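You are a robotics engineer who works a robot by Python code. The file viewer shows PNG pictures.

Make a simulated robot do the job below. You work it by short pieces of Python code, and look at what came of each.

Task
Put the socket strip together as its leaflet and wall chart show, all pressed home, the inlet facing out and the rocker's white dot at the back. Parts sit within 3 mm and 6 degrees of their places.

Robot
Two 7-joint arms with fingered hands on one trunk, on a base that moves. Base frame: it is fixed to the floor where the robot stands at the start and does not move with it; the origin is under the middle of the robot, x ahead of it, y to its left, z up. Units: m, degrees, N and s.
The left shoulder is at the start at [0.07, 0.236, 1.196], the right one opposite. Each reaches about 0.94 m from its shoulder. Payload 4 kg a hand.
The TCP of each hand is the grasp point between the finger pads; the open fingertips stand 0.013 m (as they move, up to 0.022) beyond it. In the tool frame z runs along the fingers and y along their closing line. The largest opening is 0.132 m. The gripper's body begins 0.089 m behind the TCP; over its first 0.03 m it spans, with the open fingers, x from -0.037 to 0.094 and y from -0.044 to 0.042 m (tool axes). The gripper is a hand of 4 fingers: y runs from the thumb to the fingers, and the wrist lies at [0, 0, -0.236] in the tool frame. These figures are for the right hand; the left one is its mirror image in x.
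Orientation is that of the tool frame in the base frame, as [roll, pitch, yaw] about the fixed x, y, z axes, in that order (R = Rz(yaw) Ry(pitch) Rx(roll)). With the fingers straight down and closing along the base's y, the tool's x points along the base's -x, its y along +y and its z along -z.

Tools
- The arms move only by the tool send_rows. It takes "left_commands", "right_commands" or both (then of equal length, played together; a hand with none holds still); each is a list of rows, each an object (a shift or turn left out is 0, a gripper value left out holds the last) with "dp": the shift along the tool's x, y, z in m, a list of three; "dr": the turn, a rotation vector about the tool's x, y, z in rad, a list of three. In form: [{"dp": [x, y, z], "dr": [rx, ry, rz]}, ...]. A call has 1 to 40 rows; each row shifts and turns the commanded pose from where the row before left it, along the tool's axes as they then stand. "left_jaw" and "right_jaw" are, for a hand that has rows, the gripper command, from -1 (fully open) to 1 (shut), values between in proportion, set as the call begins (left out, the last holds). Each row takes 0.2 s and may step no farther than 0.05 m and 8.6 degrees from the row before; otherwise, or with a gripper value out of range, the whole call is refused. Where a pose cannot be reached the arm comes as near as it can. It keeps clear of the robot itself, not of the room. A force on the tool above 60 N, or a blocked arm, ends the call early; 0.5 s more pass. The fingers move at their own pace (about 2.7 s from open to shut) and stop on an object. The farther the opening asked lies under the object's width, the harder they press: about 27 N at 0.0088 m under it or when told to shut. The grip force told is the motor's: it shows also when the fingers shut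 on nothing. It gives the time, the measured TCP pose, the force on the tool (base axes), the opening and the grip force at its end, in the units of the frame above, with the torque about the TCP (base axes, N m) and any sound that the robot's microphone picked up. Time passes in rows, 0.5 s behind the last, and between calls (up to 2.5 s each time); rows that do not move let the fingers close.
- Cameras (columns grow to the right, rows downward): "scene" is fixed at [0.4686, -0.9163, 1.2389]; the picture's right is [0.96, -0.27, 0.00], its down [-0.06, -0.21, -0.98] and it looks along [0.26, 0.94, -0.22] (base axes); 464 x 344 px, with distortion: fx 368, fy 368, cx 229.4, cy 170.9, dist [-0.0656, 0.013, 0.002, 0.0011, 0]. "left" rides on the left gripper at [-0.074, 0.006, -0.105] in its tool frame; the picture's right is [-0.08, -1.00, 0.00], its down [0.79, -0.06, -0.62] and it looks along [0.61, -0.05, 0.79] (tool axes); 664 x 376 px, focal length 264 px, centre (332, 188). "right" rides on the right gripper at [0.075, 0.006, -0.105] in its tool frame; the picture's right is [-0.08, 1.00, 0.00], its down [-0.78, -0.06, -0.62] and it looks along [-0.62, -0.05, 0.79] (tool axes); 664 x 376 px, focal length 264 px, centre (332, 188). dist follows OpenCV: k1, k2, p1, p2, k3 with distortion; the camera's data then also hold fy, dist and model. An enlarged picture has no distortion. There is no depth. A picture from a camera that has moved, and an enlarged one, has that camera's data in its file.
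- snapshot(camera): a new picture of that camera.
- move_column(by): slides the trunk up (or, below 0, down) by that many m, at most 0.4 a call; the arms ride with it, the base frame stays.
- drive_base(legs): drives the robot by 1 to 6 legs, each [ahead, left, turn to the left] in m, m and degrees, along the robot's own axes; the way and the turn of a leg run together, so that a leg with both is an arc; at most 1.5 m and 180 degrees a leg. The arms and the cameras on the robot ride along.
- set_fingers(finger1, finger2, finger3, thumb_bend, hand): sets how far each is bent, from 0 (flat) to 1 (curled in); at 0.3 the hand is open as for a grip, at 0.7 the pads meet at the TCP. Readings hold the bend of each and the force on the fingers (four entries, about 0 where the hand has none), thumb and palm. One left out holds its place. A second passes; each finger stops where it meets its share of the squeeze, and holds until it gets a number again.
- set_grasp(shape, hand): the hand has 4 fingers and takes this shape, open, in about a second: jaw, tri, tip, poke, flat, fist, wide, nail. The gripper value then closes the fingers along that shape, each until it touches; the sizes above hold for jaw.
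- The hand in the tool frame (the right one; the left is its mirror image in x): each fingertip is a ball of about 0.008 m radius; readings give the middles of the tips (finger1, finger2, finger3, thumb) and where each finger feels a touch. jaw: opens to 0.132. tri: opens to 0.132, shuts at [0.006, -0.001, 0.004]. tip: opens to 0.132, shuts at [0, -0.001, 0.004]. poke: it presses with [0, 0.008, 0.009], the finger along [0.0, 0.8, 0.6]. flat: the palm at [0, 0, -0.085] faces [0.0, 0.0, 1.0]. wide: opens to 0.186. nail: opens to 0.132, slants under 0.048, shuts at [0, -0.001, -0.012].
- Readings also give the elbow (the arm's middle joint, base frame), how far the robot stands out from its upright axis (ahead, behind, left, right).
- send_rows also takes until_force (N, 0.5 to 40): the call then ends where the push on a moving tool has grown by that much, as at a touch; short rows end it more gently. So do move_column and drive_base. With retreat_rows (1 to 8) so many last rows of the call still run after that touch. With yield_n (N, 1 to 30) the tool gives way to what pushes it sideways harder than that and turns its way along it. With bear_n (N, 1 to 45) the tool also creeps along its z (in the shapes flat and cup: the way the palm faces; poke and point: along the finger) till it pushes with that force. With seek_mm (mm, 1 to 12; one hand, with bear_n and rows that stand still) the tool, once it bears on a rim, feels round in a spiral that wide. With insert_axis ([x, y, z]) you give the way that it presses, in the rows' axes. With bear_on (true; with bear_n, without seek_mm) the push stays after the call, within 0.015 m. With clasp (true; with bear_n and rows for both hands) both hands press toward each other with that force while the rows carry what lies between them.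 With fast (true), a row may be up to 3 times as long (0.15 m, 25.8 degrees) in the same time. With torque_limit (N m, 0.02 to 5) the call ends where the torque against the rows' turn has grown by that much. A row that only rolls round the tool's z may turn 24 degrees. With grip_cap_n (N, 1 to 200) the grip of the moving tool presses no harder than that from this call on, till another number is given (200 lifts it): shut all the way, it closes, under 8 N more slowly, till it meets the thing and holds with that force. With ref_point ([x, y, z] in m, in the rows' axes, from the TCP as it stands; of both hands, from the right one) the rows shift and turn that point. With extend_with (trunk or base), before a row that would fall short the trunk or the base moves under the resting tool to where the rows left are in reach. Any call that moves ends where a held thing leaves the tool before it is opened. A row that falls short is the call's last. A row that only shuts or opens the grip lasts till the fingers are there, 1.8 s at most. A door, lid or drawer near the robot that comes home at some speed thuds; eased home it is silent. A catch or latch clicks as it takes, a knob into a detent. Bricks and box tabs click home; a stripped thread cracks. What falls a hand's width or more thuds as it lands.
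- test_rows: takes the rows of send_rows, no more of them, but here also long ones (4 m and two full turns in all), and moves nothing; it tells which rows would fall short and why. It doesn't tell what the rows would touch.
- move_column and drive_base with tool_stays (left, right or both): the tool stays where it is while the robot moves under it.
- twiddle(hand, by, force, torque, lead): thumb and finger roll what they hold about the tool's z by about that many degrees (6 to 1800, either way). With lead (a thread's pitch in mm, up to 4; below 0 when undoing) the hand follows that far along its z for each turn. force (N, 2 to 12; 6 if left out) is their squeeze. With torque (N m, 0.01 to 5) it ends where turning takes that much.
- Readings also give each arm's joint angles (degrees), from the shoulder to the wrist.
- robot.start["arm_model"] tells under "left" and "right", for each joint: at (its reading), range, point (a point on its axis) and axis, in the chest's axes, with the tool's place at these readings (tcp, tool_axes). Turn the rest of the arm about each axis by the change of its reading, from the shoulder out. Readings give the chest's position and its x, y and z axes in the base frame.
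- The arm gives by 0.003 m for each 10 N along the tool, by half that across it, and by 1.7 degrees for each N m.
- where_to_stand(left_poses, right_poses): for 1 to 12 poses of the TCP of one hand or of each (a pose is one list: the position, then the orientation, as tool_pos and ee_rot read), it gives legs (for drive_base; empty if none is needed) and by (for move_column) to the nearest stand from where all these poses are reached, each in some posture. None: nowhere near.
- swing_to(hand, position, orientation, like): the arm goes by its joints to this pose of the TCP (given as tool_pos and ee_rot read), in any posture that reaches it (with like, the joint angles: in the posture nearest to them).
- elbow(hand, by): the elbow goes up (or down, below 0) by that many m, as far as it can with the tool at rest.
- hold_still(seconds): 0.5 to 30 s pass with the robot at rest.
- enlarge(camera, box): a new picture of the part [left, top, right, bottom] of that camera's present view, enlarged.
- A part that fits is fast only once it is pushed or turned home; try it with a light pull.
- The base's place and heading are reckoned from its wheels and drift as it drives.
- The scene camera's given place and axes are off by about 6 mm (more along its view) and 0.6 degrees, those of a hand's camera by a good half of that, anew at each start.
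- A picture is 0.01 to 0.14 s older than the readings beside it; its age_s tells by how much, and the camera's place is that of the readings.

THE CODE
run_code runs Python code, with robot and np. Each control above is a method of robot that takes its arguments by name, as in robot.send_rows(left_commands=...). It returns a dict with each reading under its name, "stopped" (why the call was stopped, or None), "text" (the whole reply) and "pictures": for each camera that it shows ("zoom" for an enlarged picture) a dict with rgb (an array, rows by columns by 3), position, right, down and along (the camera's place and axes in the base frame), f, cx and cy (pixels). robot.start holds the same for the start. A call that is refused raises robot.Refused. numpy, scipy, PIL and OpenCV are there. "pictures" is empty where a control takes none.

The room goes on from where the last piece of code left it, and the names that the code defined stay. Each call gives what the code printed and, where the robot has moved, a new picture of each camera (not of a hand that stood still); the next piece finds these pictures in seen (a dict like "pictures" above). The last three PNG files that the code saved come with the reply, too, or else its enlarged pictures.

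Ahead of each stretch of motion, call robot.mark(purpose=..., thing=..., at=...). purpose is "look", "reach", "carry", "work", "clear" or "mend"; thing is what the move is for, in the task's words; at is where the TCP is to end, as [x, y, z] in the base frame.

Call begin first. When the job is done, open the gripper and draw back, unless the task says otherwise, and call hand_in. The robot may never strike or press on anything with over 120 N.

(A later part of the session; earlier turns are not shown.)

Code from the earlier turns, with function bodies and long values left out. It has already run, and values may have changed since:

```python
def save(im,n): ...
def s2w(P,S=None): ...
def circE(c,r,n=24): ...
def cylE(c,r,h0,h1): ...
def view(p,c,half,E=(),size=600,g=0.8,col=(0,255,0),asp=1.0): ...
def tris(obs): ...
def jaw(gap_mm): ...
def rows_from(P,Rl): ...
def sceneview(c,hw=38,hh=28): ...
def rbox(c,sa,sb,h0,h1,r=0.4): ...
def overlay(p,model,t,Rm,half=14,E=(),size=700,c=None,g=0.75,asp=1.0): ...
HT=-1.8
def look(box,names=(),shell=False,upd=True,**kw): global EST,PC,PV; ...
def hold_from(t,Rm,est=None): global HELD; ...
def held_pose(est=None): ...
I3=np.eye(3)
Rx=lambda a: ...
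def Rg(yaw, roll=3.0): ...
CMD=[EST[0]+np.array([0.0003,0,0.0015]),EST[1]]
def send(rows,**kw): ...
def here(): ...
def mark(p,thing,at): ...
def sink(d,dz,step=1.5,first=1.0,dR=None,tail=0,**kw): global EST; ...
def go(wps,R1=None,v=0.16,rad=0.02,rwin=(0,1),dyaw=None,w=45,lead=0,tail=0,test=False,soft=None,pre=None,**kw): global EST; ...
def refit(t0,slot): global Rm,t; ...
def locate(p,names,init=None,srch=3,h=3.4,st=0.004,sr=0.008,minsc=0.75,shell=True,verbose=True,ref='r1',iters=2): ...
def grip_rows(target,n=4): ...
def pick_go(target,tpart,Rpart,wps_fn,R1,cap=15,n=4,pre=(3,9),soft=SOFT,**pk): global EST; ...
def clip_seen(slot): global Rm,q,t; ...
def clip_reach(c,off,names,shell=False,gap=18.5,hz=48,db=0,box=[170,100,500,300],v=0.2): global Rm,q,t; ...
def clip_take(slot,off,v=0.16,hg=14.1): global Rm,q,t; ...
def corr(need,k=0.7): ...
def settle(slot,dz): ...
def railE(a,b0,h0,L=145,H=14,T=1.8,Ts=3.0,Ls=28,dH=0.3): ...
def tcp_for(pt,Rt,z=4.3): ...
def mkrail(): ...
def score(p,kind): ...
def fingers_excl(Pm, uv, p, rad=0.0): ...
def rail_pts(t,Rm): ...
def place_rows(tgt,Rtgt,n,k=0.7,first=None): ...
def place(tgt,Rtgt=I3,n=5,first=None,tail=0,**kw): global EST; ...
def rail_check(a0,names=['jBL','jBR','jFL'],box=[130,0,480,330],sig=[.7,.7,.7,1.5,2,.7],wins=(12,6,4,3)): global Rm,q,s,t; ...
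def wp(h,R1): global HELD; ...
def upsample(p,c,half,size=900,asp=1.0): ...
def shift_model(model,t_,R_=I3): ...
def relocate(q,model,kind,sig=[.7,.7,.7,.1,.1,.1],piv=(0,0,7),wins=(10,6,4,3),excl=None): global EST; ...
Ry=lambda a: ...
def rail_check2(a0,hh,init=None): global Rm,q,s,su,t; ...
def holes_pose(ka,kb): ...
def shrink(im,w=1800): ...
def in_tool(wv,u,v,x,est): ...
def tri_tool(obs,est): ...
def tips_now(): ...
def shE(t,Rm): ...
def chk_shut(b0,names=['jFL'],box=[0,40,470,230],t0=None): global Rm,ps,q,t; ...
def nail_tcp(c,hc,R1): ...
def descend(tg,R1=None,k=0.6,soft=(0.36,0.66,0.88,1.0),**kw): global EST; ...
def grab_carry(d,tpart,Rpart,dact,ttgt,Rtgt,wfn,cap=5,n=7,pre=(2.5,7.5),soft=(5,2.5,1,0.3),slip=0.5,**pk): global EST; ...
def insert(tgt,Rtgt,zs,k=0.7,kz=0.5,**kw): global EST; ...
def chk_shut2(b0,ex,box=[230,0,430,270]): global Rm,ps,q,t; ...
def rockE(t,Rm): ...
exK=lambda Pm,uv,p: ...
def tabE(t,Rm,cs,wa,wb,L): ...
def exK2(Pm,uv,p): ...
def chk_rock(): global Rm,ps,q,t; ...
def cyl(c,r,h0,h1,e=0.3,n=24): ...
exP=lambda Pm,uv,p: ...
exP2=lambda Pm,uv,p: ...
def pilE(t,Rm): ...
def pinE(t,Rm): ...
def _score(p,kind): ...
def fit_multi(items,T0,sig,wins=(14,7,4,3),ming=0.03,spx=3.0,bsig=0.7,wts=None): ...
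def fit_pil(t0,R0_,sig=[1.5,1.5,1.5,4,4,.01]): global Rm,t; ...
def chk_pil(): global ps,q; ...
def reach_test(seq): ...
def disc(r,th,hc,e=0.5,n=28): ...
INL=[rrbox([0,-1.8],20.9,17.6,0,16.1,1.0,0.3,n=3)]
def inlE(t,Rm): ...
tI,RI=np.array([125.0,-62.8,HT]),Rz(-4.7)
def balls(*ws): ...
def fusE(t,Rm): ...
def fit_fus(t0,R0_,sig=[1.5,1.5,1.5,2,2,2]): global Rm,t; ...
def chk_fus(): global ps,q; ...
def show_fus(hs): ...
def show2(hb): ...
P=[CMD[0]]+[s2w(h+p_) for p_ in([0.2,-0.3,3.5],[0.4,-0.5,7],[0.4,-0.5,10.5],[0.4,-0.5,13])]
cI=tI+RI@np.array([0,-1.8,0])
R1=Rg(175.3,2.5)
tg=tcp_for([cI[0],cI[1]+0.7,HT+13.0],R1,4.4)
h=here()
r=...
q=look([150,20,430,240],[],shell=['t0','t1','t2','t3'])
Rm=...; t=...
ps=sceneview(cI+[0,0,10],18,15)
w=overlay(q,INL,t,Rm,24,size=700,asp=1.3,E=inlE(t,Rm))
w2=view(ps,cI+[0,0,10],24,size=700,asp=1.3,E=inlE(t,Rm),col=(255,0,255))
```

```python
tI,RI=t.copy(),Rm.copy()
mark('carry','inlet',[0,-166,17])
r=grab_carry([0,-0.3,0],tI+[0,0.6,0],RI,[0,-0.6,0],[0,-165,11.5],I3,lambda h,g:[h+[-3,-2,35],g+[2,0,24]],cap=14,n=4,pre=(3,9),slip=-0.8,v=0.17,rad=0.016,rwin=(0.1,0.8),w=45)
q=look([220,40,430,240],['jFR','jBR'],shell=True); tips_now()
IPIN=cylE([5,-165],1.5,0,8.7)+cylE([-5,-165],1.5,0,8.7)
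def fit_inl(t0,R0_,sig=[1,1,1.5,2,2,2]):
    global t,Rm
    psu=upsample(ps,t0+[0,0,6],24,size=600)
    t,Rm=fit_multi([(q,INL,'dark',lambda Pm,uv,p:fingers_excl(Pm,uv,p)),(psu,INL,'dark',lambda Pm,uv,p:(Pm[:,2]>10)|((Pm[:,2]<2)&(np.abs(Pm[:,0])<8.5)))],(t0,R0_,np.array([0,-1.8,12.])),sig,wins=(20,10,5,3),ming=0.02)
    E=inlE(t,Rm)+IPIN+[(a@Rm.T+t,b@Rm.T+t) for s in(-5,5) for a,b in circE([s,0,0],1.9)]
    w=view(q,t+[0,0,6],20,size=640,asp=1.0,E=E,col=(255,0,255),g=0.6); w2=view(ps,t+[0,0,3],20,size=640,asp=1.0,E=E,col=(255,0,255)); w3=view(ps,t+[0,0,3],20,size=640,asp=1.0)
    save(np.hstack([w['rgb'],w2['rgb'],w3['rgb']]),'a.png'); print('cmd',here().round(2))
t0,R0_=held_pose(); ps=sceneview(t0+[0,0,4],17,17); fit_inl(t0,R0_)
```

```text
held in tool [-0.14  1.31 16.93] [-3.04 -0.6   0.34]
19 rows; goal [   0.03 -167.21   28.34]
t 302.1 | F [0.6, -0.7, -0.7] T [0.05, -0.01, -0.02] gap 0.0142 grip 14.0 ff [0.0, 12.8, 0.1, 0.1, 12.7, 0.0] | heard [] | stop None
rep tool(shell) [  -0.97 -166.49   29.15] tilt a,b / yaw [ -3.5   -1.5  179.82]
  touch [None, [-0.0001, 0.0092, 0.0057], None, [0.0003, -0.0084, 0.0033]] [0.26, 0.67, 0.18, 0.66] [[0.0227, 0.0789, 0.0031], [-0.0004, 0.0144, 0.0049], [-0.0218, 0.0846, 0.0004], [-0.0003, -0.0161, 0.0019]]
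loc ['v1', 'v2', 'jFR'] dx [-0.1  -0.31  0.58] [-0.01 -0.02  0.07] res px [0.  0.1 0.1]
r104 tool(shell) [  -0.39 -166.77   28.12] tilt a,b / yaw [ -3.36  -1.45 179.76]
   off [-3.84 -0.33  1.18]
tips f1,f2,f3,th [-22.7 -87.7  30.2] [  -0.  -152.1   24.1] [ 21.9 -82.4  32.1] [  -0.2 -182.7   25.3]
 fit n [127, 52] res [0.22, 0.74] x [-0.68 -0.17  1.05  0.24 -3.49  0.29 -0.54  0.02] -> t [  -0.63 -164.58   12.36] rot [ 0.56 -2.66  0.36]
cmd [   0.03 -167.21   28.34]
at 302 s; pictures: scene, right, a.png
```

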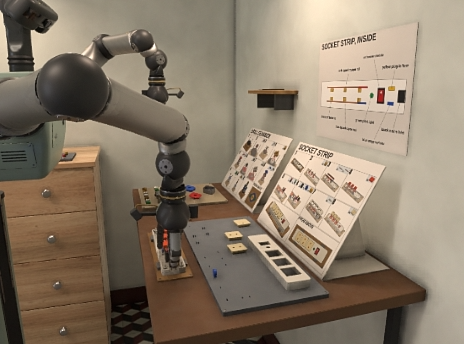

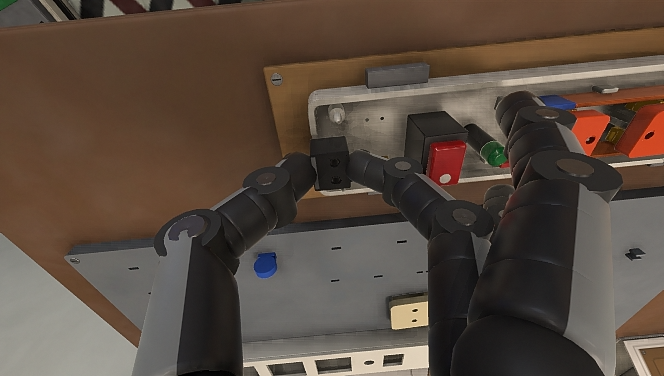

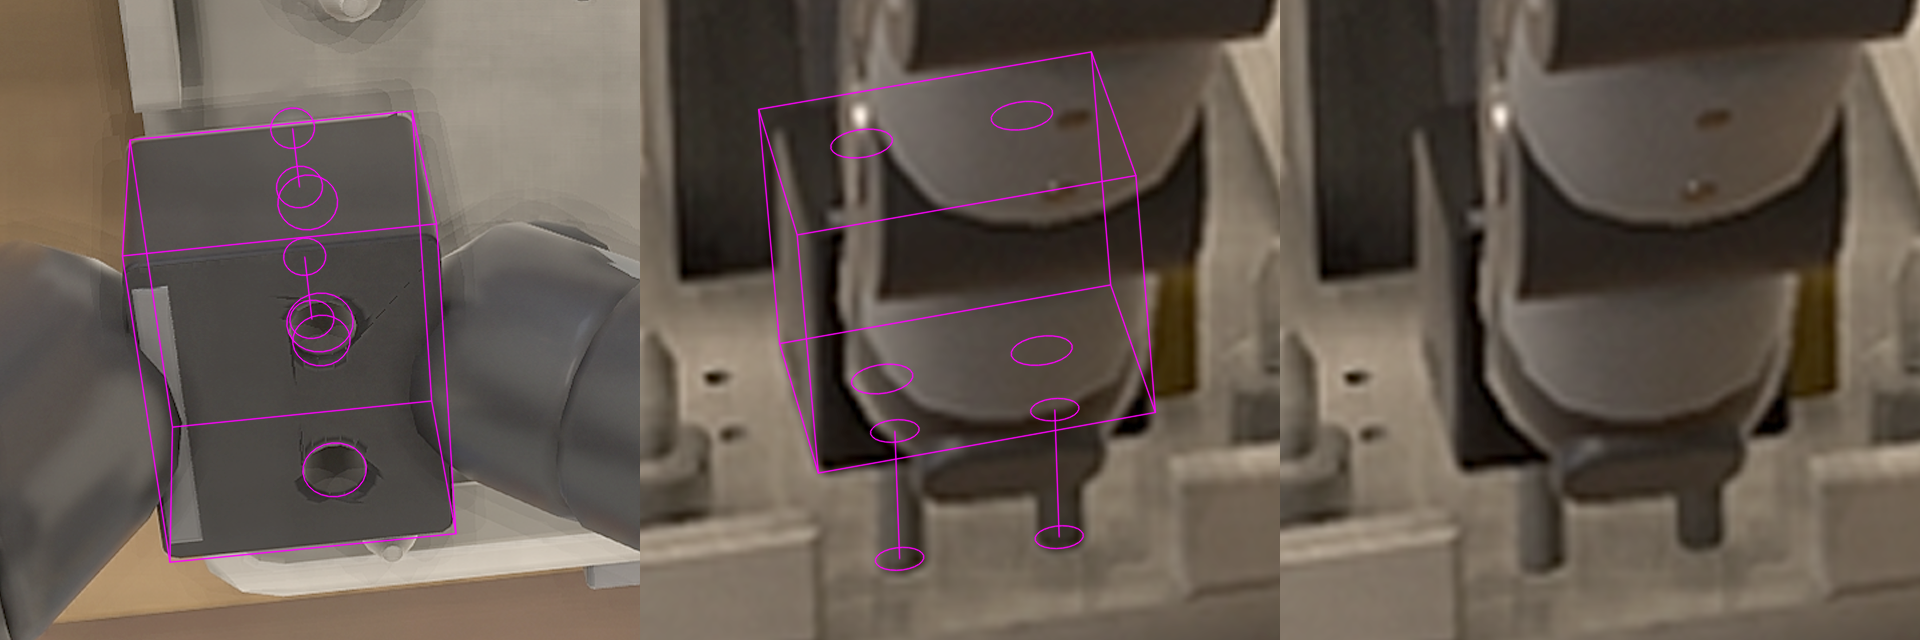

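```python
INLF=[(np.array([[sa*10.1,-10.3,z] for sa in(-1,1) for z in(0.3,15.8)]),0.3)]
def fit_inl(t0,R0_,sig=[1,1,1.5,2,2,2]):
    global t,Rm
    psu=upsample(ps,t0+[0,0,6],24,size=600)
    t,Rm=fit_multi([(q,INL,'dark',lambda Pm,uv,p:fingers_excl(Pm,uv,p)),(psu,INLF,'dark',lambda Pm,uv,p:(Pm[:,2]>14)|((Pm[:,2]<1)&(Pm[:,0]>-6)&(Pm[:,0]<8))|((Pm[:,0]>0)&(Pm[:,2]>2.5)))],(t0,R0_,np.array([0,-1.8,12.])),sig,wins=(14,8,5,3),ming=0.02)
    E=inlE(t,Rm)+IPIN+[(a@Rm.T+t,b@Rm.T+t) for s in(-5,5) for a,b in circE([s,0,0],1.9)]
    w=view(q,t+[0,0,6],20,size=640,asp=1.0,E=E,col=(255,0,255),g=0.6); w2=view(ps,t+[0,0,3],20,size=640,asp=1.0,E=E,col=(255,0,255)); w3=view(ps,t+[0,0,3],20,size=640,asp=1.0)
    save(np.hstack([w['rgb'],w2['rgb'],w3['rgb']]),'b.png'); print('cmd',here().round(2))
fit_inl(np.array([-0.8,-164.6,11.8]),Ry(1.0)@Rx(0.4))
import shutil; shutil.copy('b.png','a.png')
if abs(t[0])<1.5 and abs(t[1]+165)<1.5:
    hold_from(t,Rm)
    r=insert([0,-165],I3,[10.8,9.6,8.2,6.7,5.2,3.8],until_force=4)
    q=look([220,40,430,240],['jFR','jBR'],shell=True); tips_now()
    t0,R0_=held_pose(); ps=sceneview(t0+[0,0,4],17,17); fit_inl(t0,R0_,sig=[.7,.7,1,1.5,1.5,1.5])
```

```text
fit n [118, 65] res [0.24, 0.41] x [ 0.26  0.09 -0.18 -0.14  0.55  0.27 -0.75 -0.3 ] -> t [  -0.66 -164.54   11.62] rot [0.27 1.55 0.27]
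cmd [   0.03 -167.21   28.34]
held in tool [-0.14  1.25 16.61] [-3.11  0.13  0.5 ]
  shift [-0.09 -0.08 -0.1 ] from part h 11.62
t 303.7 | F [-0.3, -0.5, 0.9] T [0.01, 0.02, 0.04] gap 0.0143 grip 14.0 ff [0.0, 13.2, 0.1, 0.0, 13.1, 0.0] | heard [] | stop None
rep tool(shell) [   0.59 -166.17   19.89] tilt a,b / yaw [ -3.     0.3  179.42]
  part [   0.83 -164.05    3.37] [None, [0.0004, 0.0089, 0.0032], None, [0.0001, -0.009, 0.003]]
loc ['v1', 'v2', 'jFR'] dx [-0.16 -0.23  0.76] [ 0.    0.02 -0.04] res px [0.1 0.1 0.1]
r105 tool(shell) [   0.63 -166.76   19.89] tilt a,b / yaw [ -3.05   0.14 179.3 ]
   off [-3.59 -0.52  1.14]
tips f1,f2,f3,th [-21.1 -87.5  20.9] [   1.2 -152.1   15.8] [ 23.5 -82.5  24. ] [   0.7 -182.7   17.1]
 fit n [113, 60] res [0.23, 0.7] x [-0.15  0.    0.12 -0.38 -0.18 -0.13 -0.74 -0.22] -> t [   0.72 -164.71    3.49] rot [-0.44 -0.21 -0.33]
cmd [  -0.06 -167.28   20.43]
at 304 s; pictures: scene, right, a.png, b.png
```

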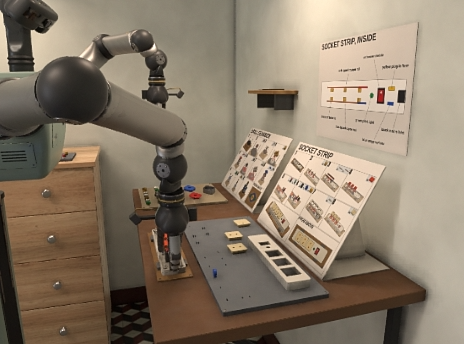

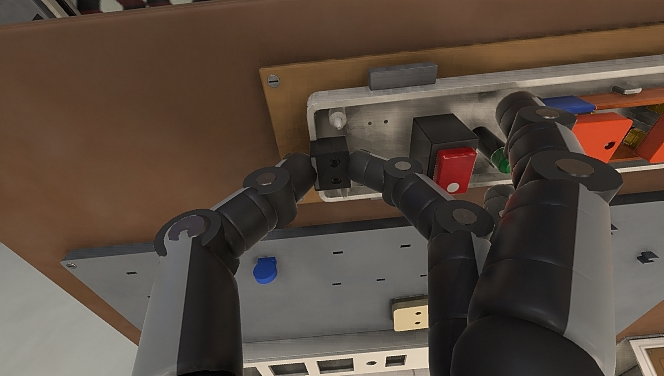

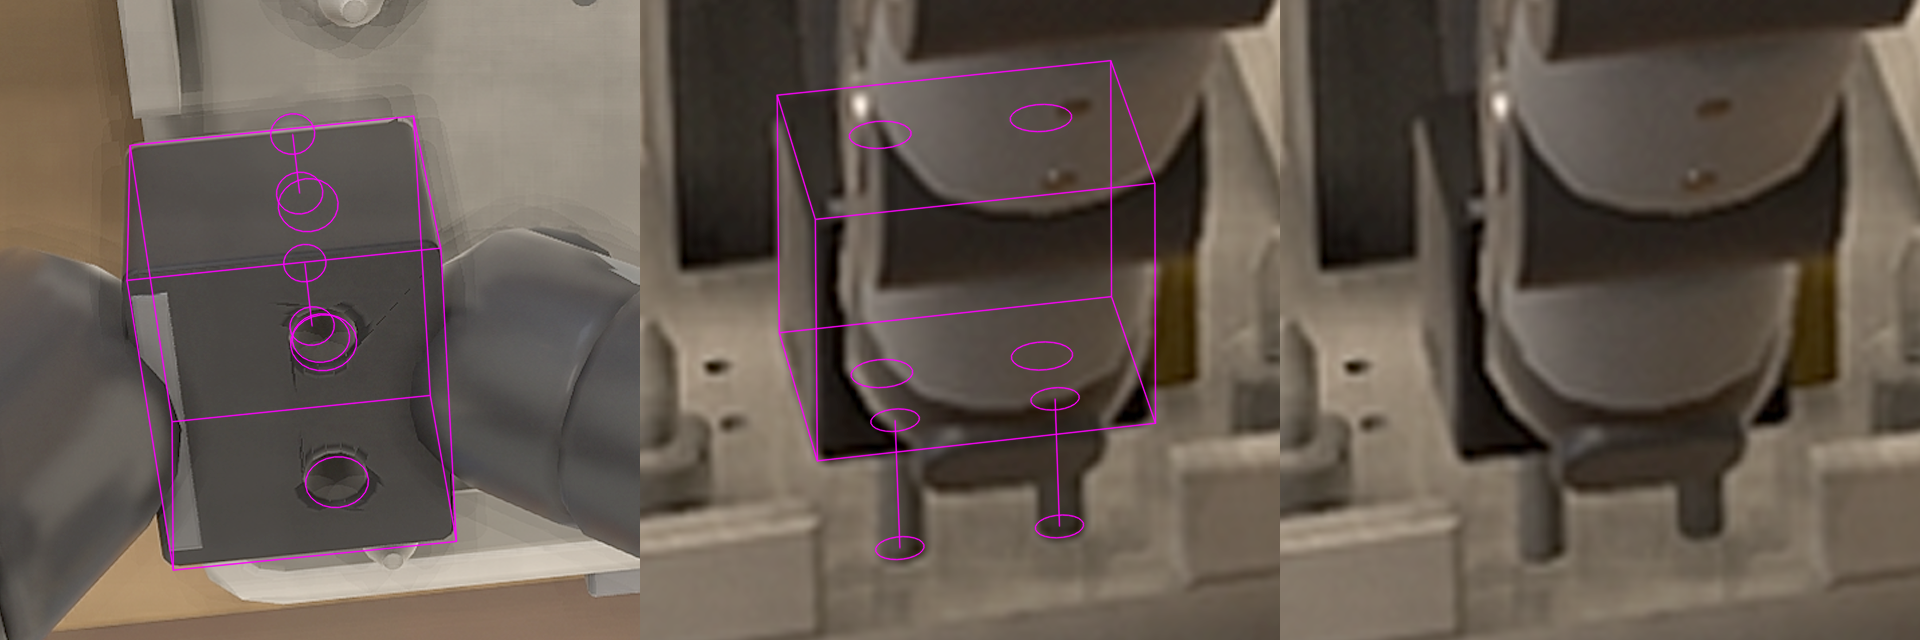

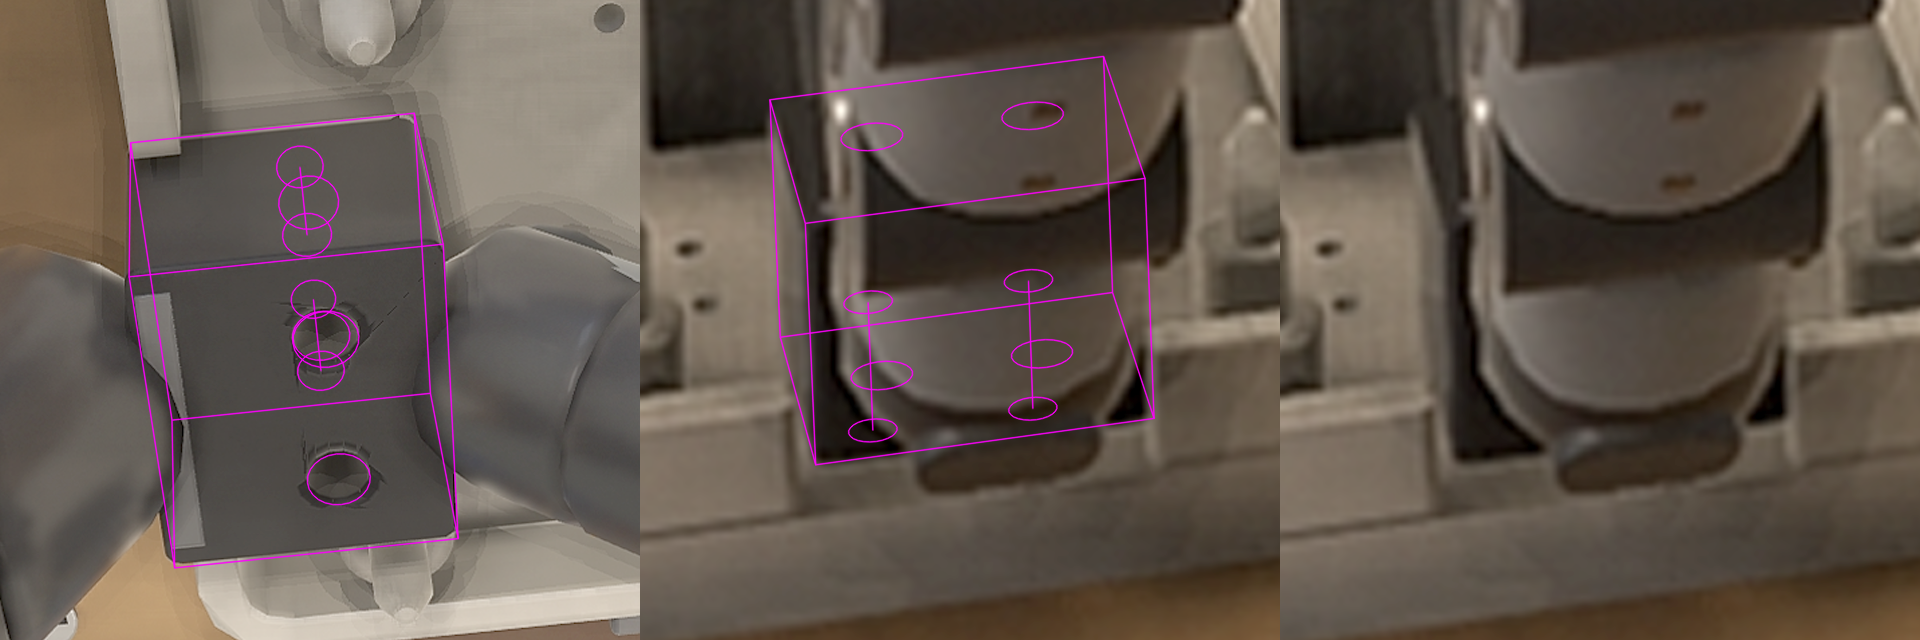

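```python
mark('work','inlet',here()+[0,0,-4])
r=sink([-0.2,0,0],9.0,step=1.6,first=1.6,until_force=17,grip_cap_n=18); print(r.get('right_touch'),r['right_fingertips'])
q=look([220,40,430,240],['jFR','jBR'],shell=True); tips_now()
t0,R0_=held_pose(); ps=sceneview(t0+[0,0,4],17,17); fit_inl(np.array([0.3,-164.8,max(t0[2],0)]),I3,sig=[.7,.7,1,1.5,1.5,1.5])
```

```text
t 305.2 | F [-0.9, -1.1, 9.0] T [-0.02, -0.01, 0.01] gap 0.0146 grip 17.6 ff [0.1, 18.0, 0.0, 0.1, 19.0, 0.1] | heard [] | stop None
rep tool(shell) [   1.01 -167.35   15.86] tilt a,b / yaw [ -2.9    0.2  179.32]
[None, [-0.0003, 0.0095, 0.0045], None, [0.0, -0.0087, 0.0027]] [[0.0237, 0.0778, 0.0034], [-0.0002, 0.0151, 0.0036], [-0.0218, 0.0846, 0.0004], [0.0002, -0.0151, 0.0024]]
loc ['v1', 'v2', 'jFR'] dx [-0.02 -0.69  0.19] [-0.02 -0.01  0.03] res px [0. 0. 0.]
r106 tool(shell) [   0.52 -166.9    14.65] tilt a,b / yaw [ -2.95   0.32 179.32]
   off [-4.28 -0.35  1.16]
tips f1,f2,f3,th [-22.3 -88.7  15.1] [   0.9 -151.6   11.8] [ 23.3 -82.7  18.7] [   0.2 -181.9   11.5]
 fit n [115, 56] res [0.22, 0.59] x [ 0.25  0.09 -0.28 -0.1  -0.07 -0.42 -0.67  0.09] -> t [   0.58 -164.73   -0.28] rot [-0.1  -0.07 -0.42]
cmd [  -0.26 -167.28   11.43]
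at 305 s; pictures: scene, right, b.png
```

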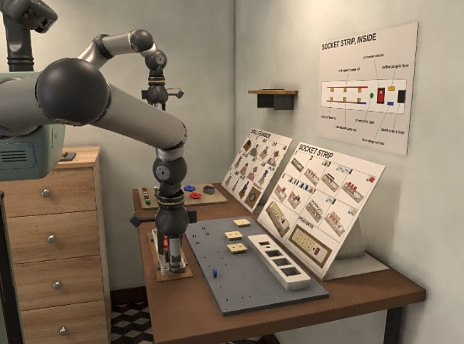

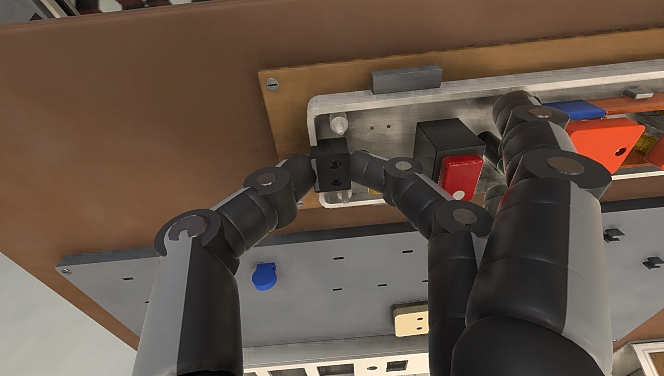

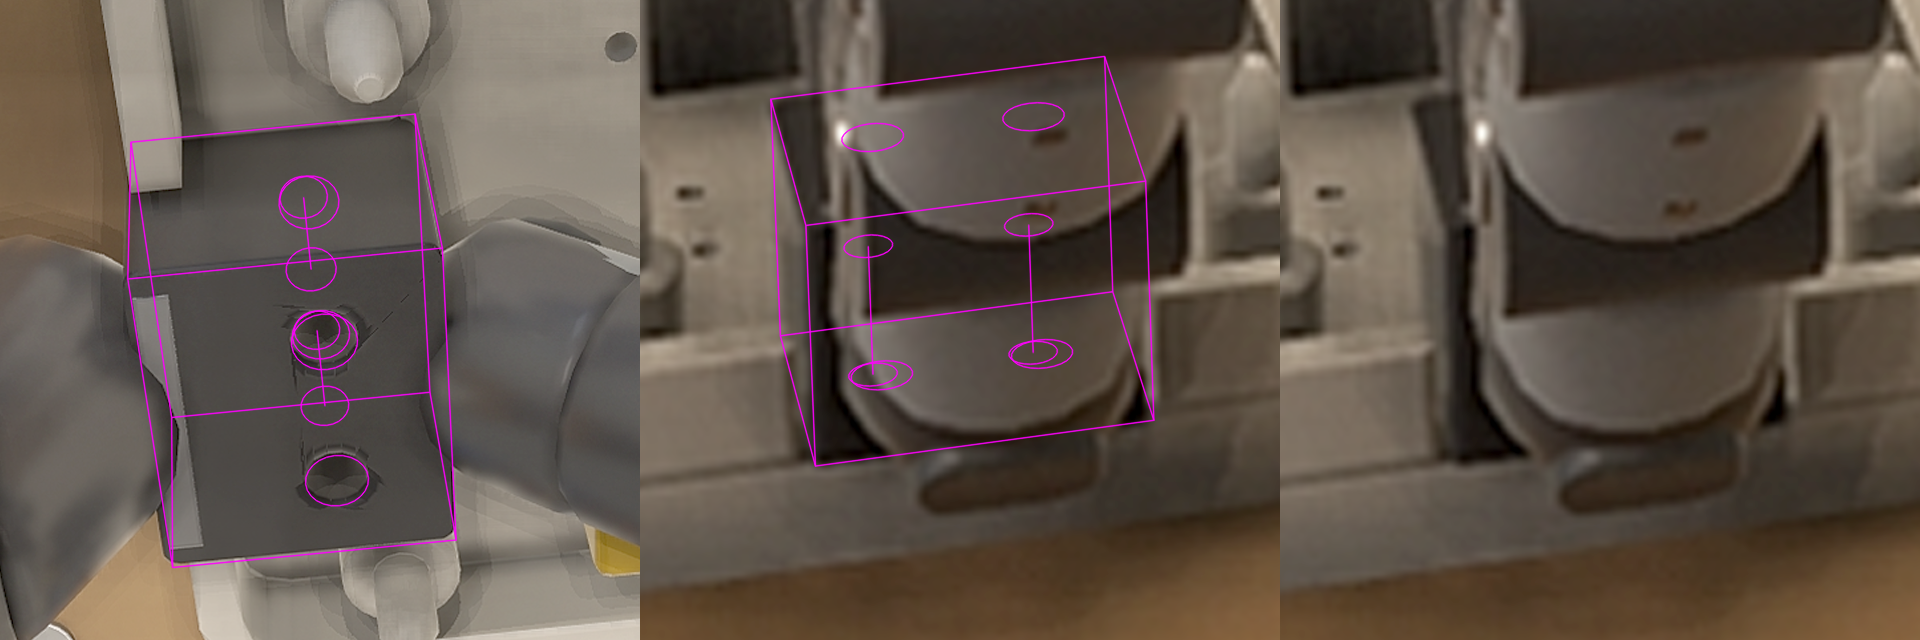

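```python
h=here(); mark('clear','inlet',h+[0,0,30])
P=[CMD[0]]+[s2w(h+p_) for p_ in([0,0,2.5],[-0.5,0,4.5],[-0.8,-0.5,10],[-0.8,-1,19],[-0.8,-1.5,29])]
r=send(rows_from(P,[CMD[1]]*len(P)),right_jaw=jaw(22)); print(r['right_fingertips'])
VAR=[disc(8,6,11),rbox([0,0],5.4,12.8,0,3.6,0.4)]
tV=np.array([88.2,-221.4,HT]); R1=Rg(270,5.2)
tg=tcp_for([tV[0]-0.4,tV[1],HT+17.0],R1,4.1); print(tg)
mark('reach','varistor',tg)
h=here()
r=go([h+[12,-10,12],[tg[0]-6,tg[1]+3,48],tg+[0,0,18],tg],R1,v=0.2,rad=0.02,right_jaw=jaw(15.5),rwin=(0.05,0.8),w=60,soft=(5,2,0.5))
print(r['right_fingertips'],r['right_bend'],r.get('right_touch'))
q=look([230,0,430,260],[],shell=['t0','t1','t2','t3','t4']); tips_now()
ps=sceneview(tV+[0,0,10],18,15)
t,Rm=fit_multi([(q,VAR,'blue',lambda Pm,uv,p:fingers_excl(Pm,uv,p))],(tV,I3,np.zeros(3)),[1.5,1.5,.2,.5,.5,1],wins=(24,12,6,3))
w=overlay(q,VAR,t,Rm,24,size=700,asp=1.3); w2=overlay(ps,VAR,t,Rm,24,size=700,asp=1.3)
balls(w,w2); save(np.hstack([w['rgb'],w2['rgb']]),'a.png'); print(here())
```

```text
t 306.6 | F [0.3, -0.2, 0.3] T [-0.03, -0.01, 0.02] gap 0.0221 grip 0.0 ff [0.1, 0.0, 0.0, 0.1, 0.1, 0.0] | heard [] | stop None
[[0.0226, 0.0893, -0.0027], [-0.0004, 0.018, 0.005], [-0.0231, 0.0934, -0.0038], [-0.0001, -0.0202, 0.0031]]
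[  88.1716 -221.4      19.2831]
t 312.1 | F [-0.5, -0.9, 0.5] T [0.01, -0.01, 0.0] gap 0.0153 grip 0.0 ff [0.1, 0.0, 0.0, 0.0, 0.0, 0.0] | heard [] | stop None
rep tool(shell) [  90.43 -221.9    16.38] tilt a,b / yaw [ -5.7    0.3  -89.98]
[[0.0231, 0.1019, -0.0121], [-0.0004, 0.0156, 0.0048], [-0.0233, 0.1019, -0.0119], [-0.0003, -0.0167, 0.0037]] [0.01, 0.65, 0.01, 0.65] None
loc ['t1', 't4'] dx [-0.19  0.31 -0.86] [ 0.02 -0.04  0.07] res px [0.1 0. ]
r107 tool(shell) [  89.31 -221.63   17.79] tilt a,b / yaw [ -5.79   0.36 -89.77]
   off [-3.7  -0.73  2.36]
tips f1,f2,f3,th [ -10.8 -245.3   40. ] [  73.3 -221.3   14.6] [ -11.  -198.9   40. ] [ 105.5 -221.2   12.4]
 fit n [115] res [0.34] x [-0.43 -0.2  -0.03  0.09  0.52  0.41 -0.71] -> t [  87.77 -221.6    -1.83] rot [0.1  0.52 0.41]
[  88.1716 -221.4      19.2831]
at 312 s; pictures: scene, right, a.png
```

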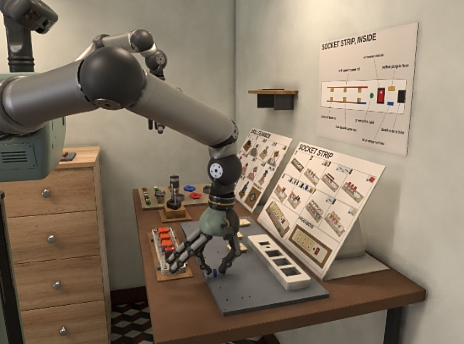

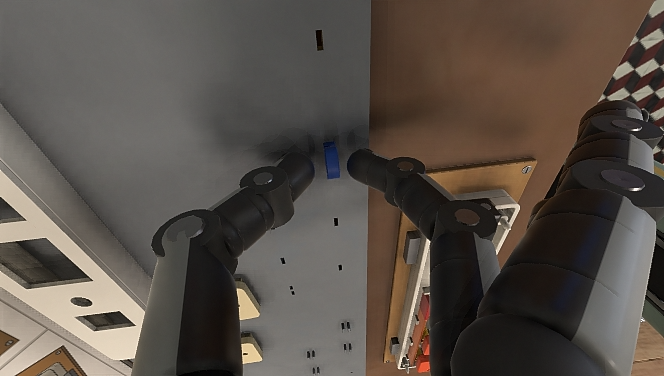

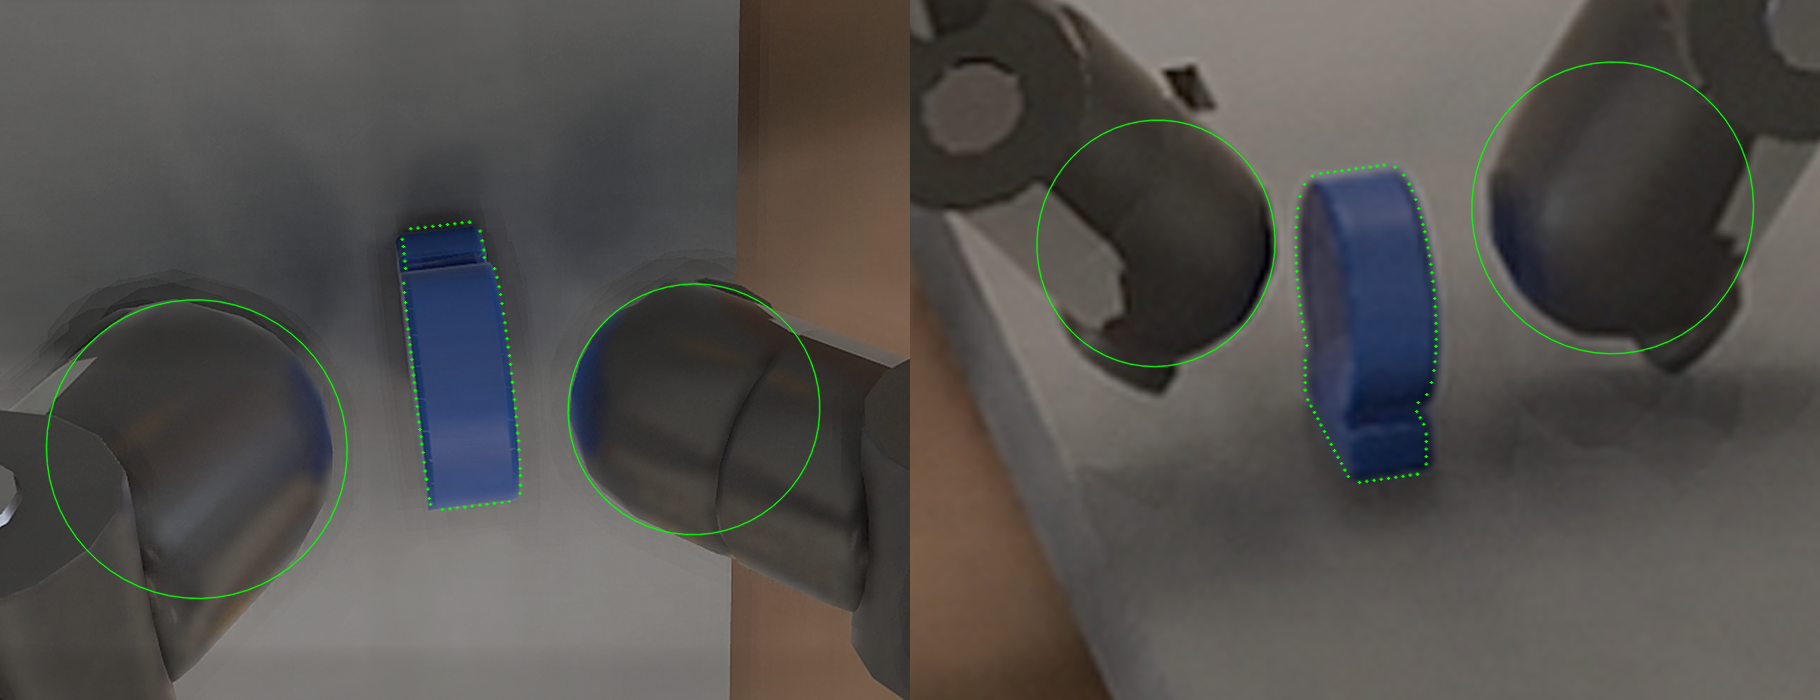

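```python
tV=np.array([88.0,-221.55,HT])
mark('carry','varistor',[-13,-141,20])
r=grab_carry([-0.4,0,1.0],tV,I3,[-1.0,0,1.6],[-13,-141,10.0],I3,lambda h,g:[h+[-2,2,31],g+[4,-3,20]],cap=14,n=4,pre=(3,9),slip=-1.3,v=0.16,rad=0.016,rwin=(0.1,0.8),w=45)
VH=circE([-13,-137,0],0.95)+circE([-13,-145,0],0.95)
def vpin(t,Rm): return [(np.array([0,s,0.])@Rm.T+t,np.array([0,s,-6.])@Rm.T+t) for s in(-4,4)]
def fit_var(t0,R0_,sig=[1.5,1.5,1.5,2,2,2]):
    global t,Rm
    psu=upsample(ps,t0+[0,0,8],22,size=600)
    t,Rm=fit_multi([(q,VAR,'blue',lambda Pm,uv,p:(Pm[:,2]>9)&(np.abs(Pm[:,1])<6.5)),(psu,VAR,'blue',lambda Pm,uv,p:((Pm[:,2]>7)&(Pm[:,2]<18.3)))],(t0,R0_,np.array([0,0,16.])),sig,wins=(20,10,6,4),ming=0.02)
    E=VH+vpin(t,Rm)
    w=overlay(q,VAR,t,Rm,17,size=640,E=E,c=t+[0,0,6]); w2=overlay(ps,VAR,t,Rm,17,size=640,E=E,c=t+[0,0,5]); w3=view(ps,t+[0,0,5],17,size=640)
    save(np.hstack([w['rgb'],w2['rgb'],w3['rgb']]),'a.png')
    for s in(-4,4): print((Rm@np.array([0,s,-6.])+t).round(2))
    print('cmd',here().round(2))
q=look([100,0,430,240],['jFR','jBR'],shell=['f1','f2','v1','v2','t0','t1']); tips_now()
t0,R0_=held_pose(); ps=sceneview(t0+[0,0,5],15,16); fit_var(t0,R0_)
```

```text
held in tool [ 0.05 -1.7  19.82] [ -0.34  -5.79 -90.24]
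18 rows; goal [ -12.69 -141.08   29.89]
t 316.9 | F [-0.4, -0.4, -0.3] T [0.02, -0.02, 0.0] gap 0.0025 grip 14.2 ff [0.0, 12.9, 0.0, 0.1, 12.9, 0.0] | heard [] | stop None
rep tool(shell) [ -10.26 -142.44   30.68] tilt a,b / yaw [ -6.7    0.6  -89.88]
  touch [None, [0.0007, 0.003, 0.0042], None, [0.0004, -0.0037, 0.004]] [0.25, 0.7, 0.26, 0.69] [[0.0234, 0.0785, 0.0039], [0.0005, 0.0082, 0.0054], [-0.0233, 0.0782, 0.0039], [0.0003, -0.0099, 0.0031]]
loc ['v2', 't0', 't1', 'jFR', 'jBR'] dx [ 0.63 -0.55  0.79] [0.11 0.15 0.02] res px [0.1 0.9 0.3 0.3 0.4]
r108 tool(shell) [ -11.31 -141.8    30.2 ] tilt a,b / yaw [ -6.51   0.55 -89.87]
   off [-4.25 -0.21  0.69]
tips f1,f2,f3,th [ -89.7 -165.4   35. ] [ -20.1 -142.3   25.8] [ -89.5 -118.7   35.4] [  -1.8 -142.    26. ]
 fit n [42, 55] res [0.22, 0.94] x [-0.04 -0.08  0.88 -0.69  0.92  1.35  0.02  0.09] -> t [ -12.16 -141.94   11.2 ] rot [-0.5   1.65  1.25]
[ -12.25 -146.      5.24]
[ -12.42 -138.      5.17]
cmd [ -12.69 -141.08   29.89]
at 317 s; pictures: scene, right, a.png
```

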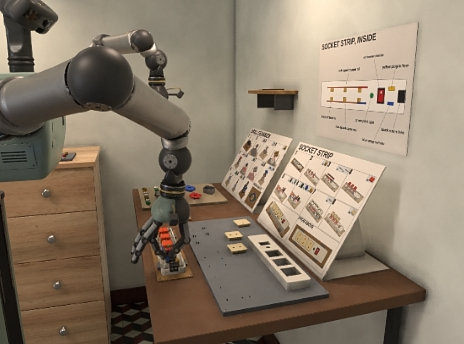

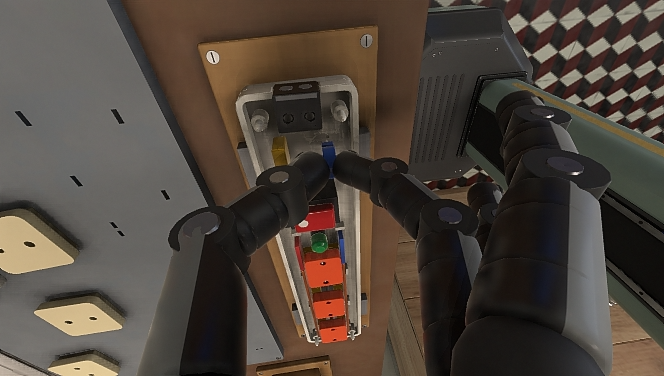

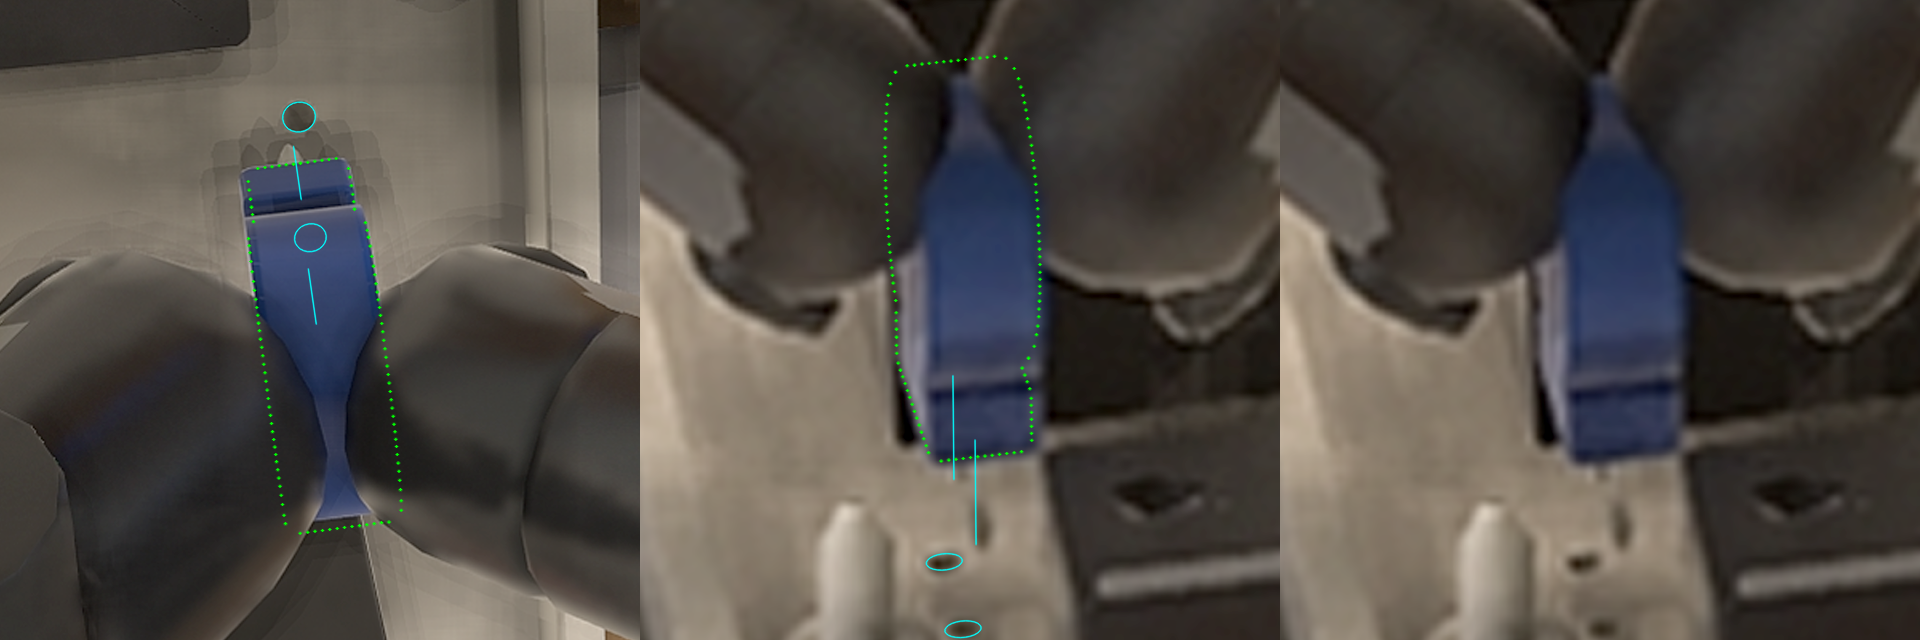

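```python
wa=view(q,t+[0,0,6],17,size=640); wb=view(ps,t+[0,0,5],17,size=640)
print('near tip',tris([(wa,291,143),(wb,343,550)]))
VAR=[disc(7.9,6.1,10.8),rbox([0,0],5.9,12.8,0,3.6,0.4)]
fit_var(t+[0.25,0,-0.3],Ry(0.6),sig=[.7,.7,.7,1,1,0.7])
shutil.copy('a.png','b.png')
hold_from(t,Rm)
r=insert([-13,-141],I3,[9.8,8.3,7.3,7.0],until_force=3)
def chk_var():
    global q,ps
    q=look([100,0,430,240],['jFR','jBR'],shell=['t0','t1']); tips_now()
    t0,R0_=held_pose(); ps=sceneview(t0+[0,0,5],15,16); fit_var(t0,R0_,sig=[.6,.6,.6,1,1,0.7])
chk_var()
```

```text
near tip (array([ -12.02, -146.04,    4.92]), np.float64(0.3))
 fit n [54, 54] res [0.59, 0.9] x [ 0.1   0.11  0.25 -0.28  0.83  0.41 -0.31 -0.27] -> t [ -12.04 -141.91   11.16] rot [-0.28  1.43  0.4 ]
[ -12.16 -145.94    5.18]
[ -12.22 -137.94    5.14]
cmd [ -12.69 -141.08   29.89]
held in tool [ 0.29 -1.43 19.  ] [ -0.86  -5.07 -89.74]
  shift [-0.46  0.31  0.17] from part h 11.16
t 318.0 | F [0.2, 0.5, 0.6] T [-0.01, 0.01, 0.01] gap 0.0025 grip 14.0 ff [0.0, 12.9, 0.0, 0.0, 13.1, 0.1] | heard [] | stop None
rep tool(shell) [ -13.14 -140.57   26.73] tilt a,b / yaw [ -4.9    0.8  -90.08]
  part [ -13.34 -140.6     7.67] [None, [0.0004, 0.0031, 0.0039], None, [-0.0002, -0.0027, 0.0042]]
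loc ['t0', 't1', 'jFR', 'jBR'] dx [ 0.55 -0.63 -0.42] [0.07 0.13 0.02] res px [0.9 0.4 0.2 0.3]
r109 tool(shell) [ -13.29 -140.71   26.13] tilt a,b / yaw [ -4.79   0.76 -90.13]
   off [-4.28 -0.96  1.39]
tips f1,f2,f3,th [ -91.9 -164.    28.5] [ -21.9 -141.1   21.4] [ -91.5 -117.3   29.1] [  -3.7 -141.    22.2]
 fit n [60, 50] res [0.46, 1.14] x [ 0.07 -0.28  0.39 -0.17 -0.46  0.01 -0.31 -0.43] -> t [ -13.25 -141.08    7.46] rot [-0.25 -0.75  0.13]
[ -13.16 -145.1     1.48]
[ -13.18 -137.1     1.44]
cmd [ -13.16 -140.77   25.9 ]
at 318 s; pictures: scene, right, b.png, a.png
```

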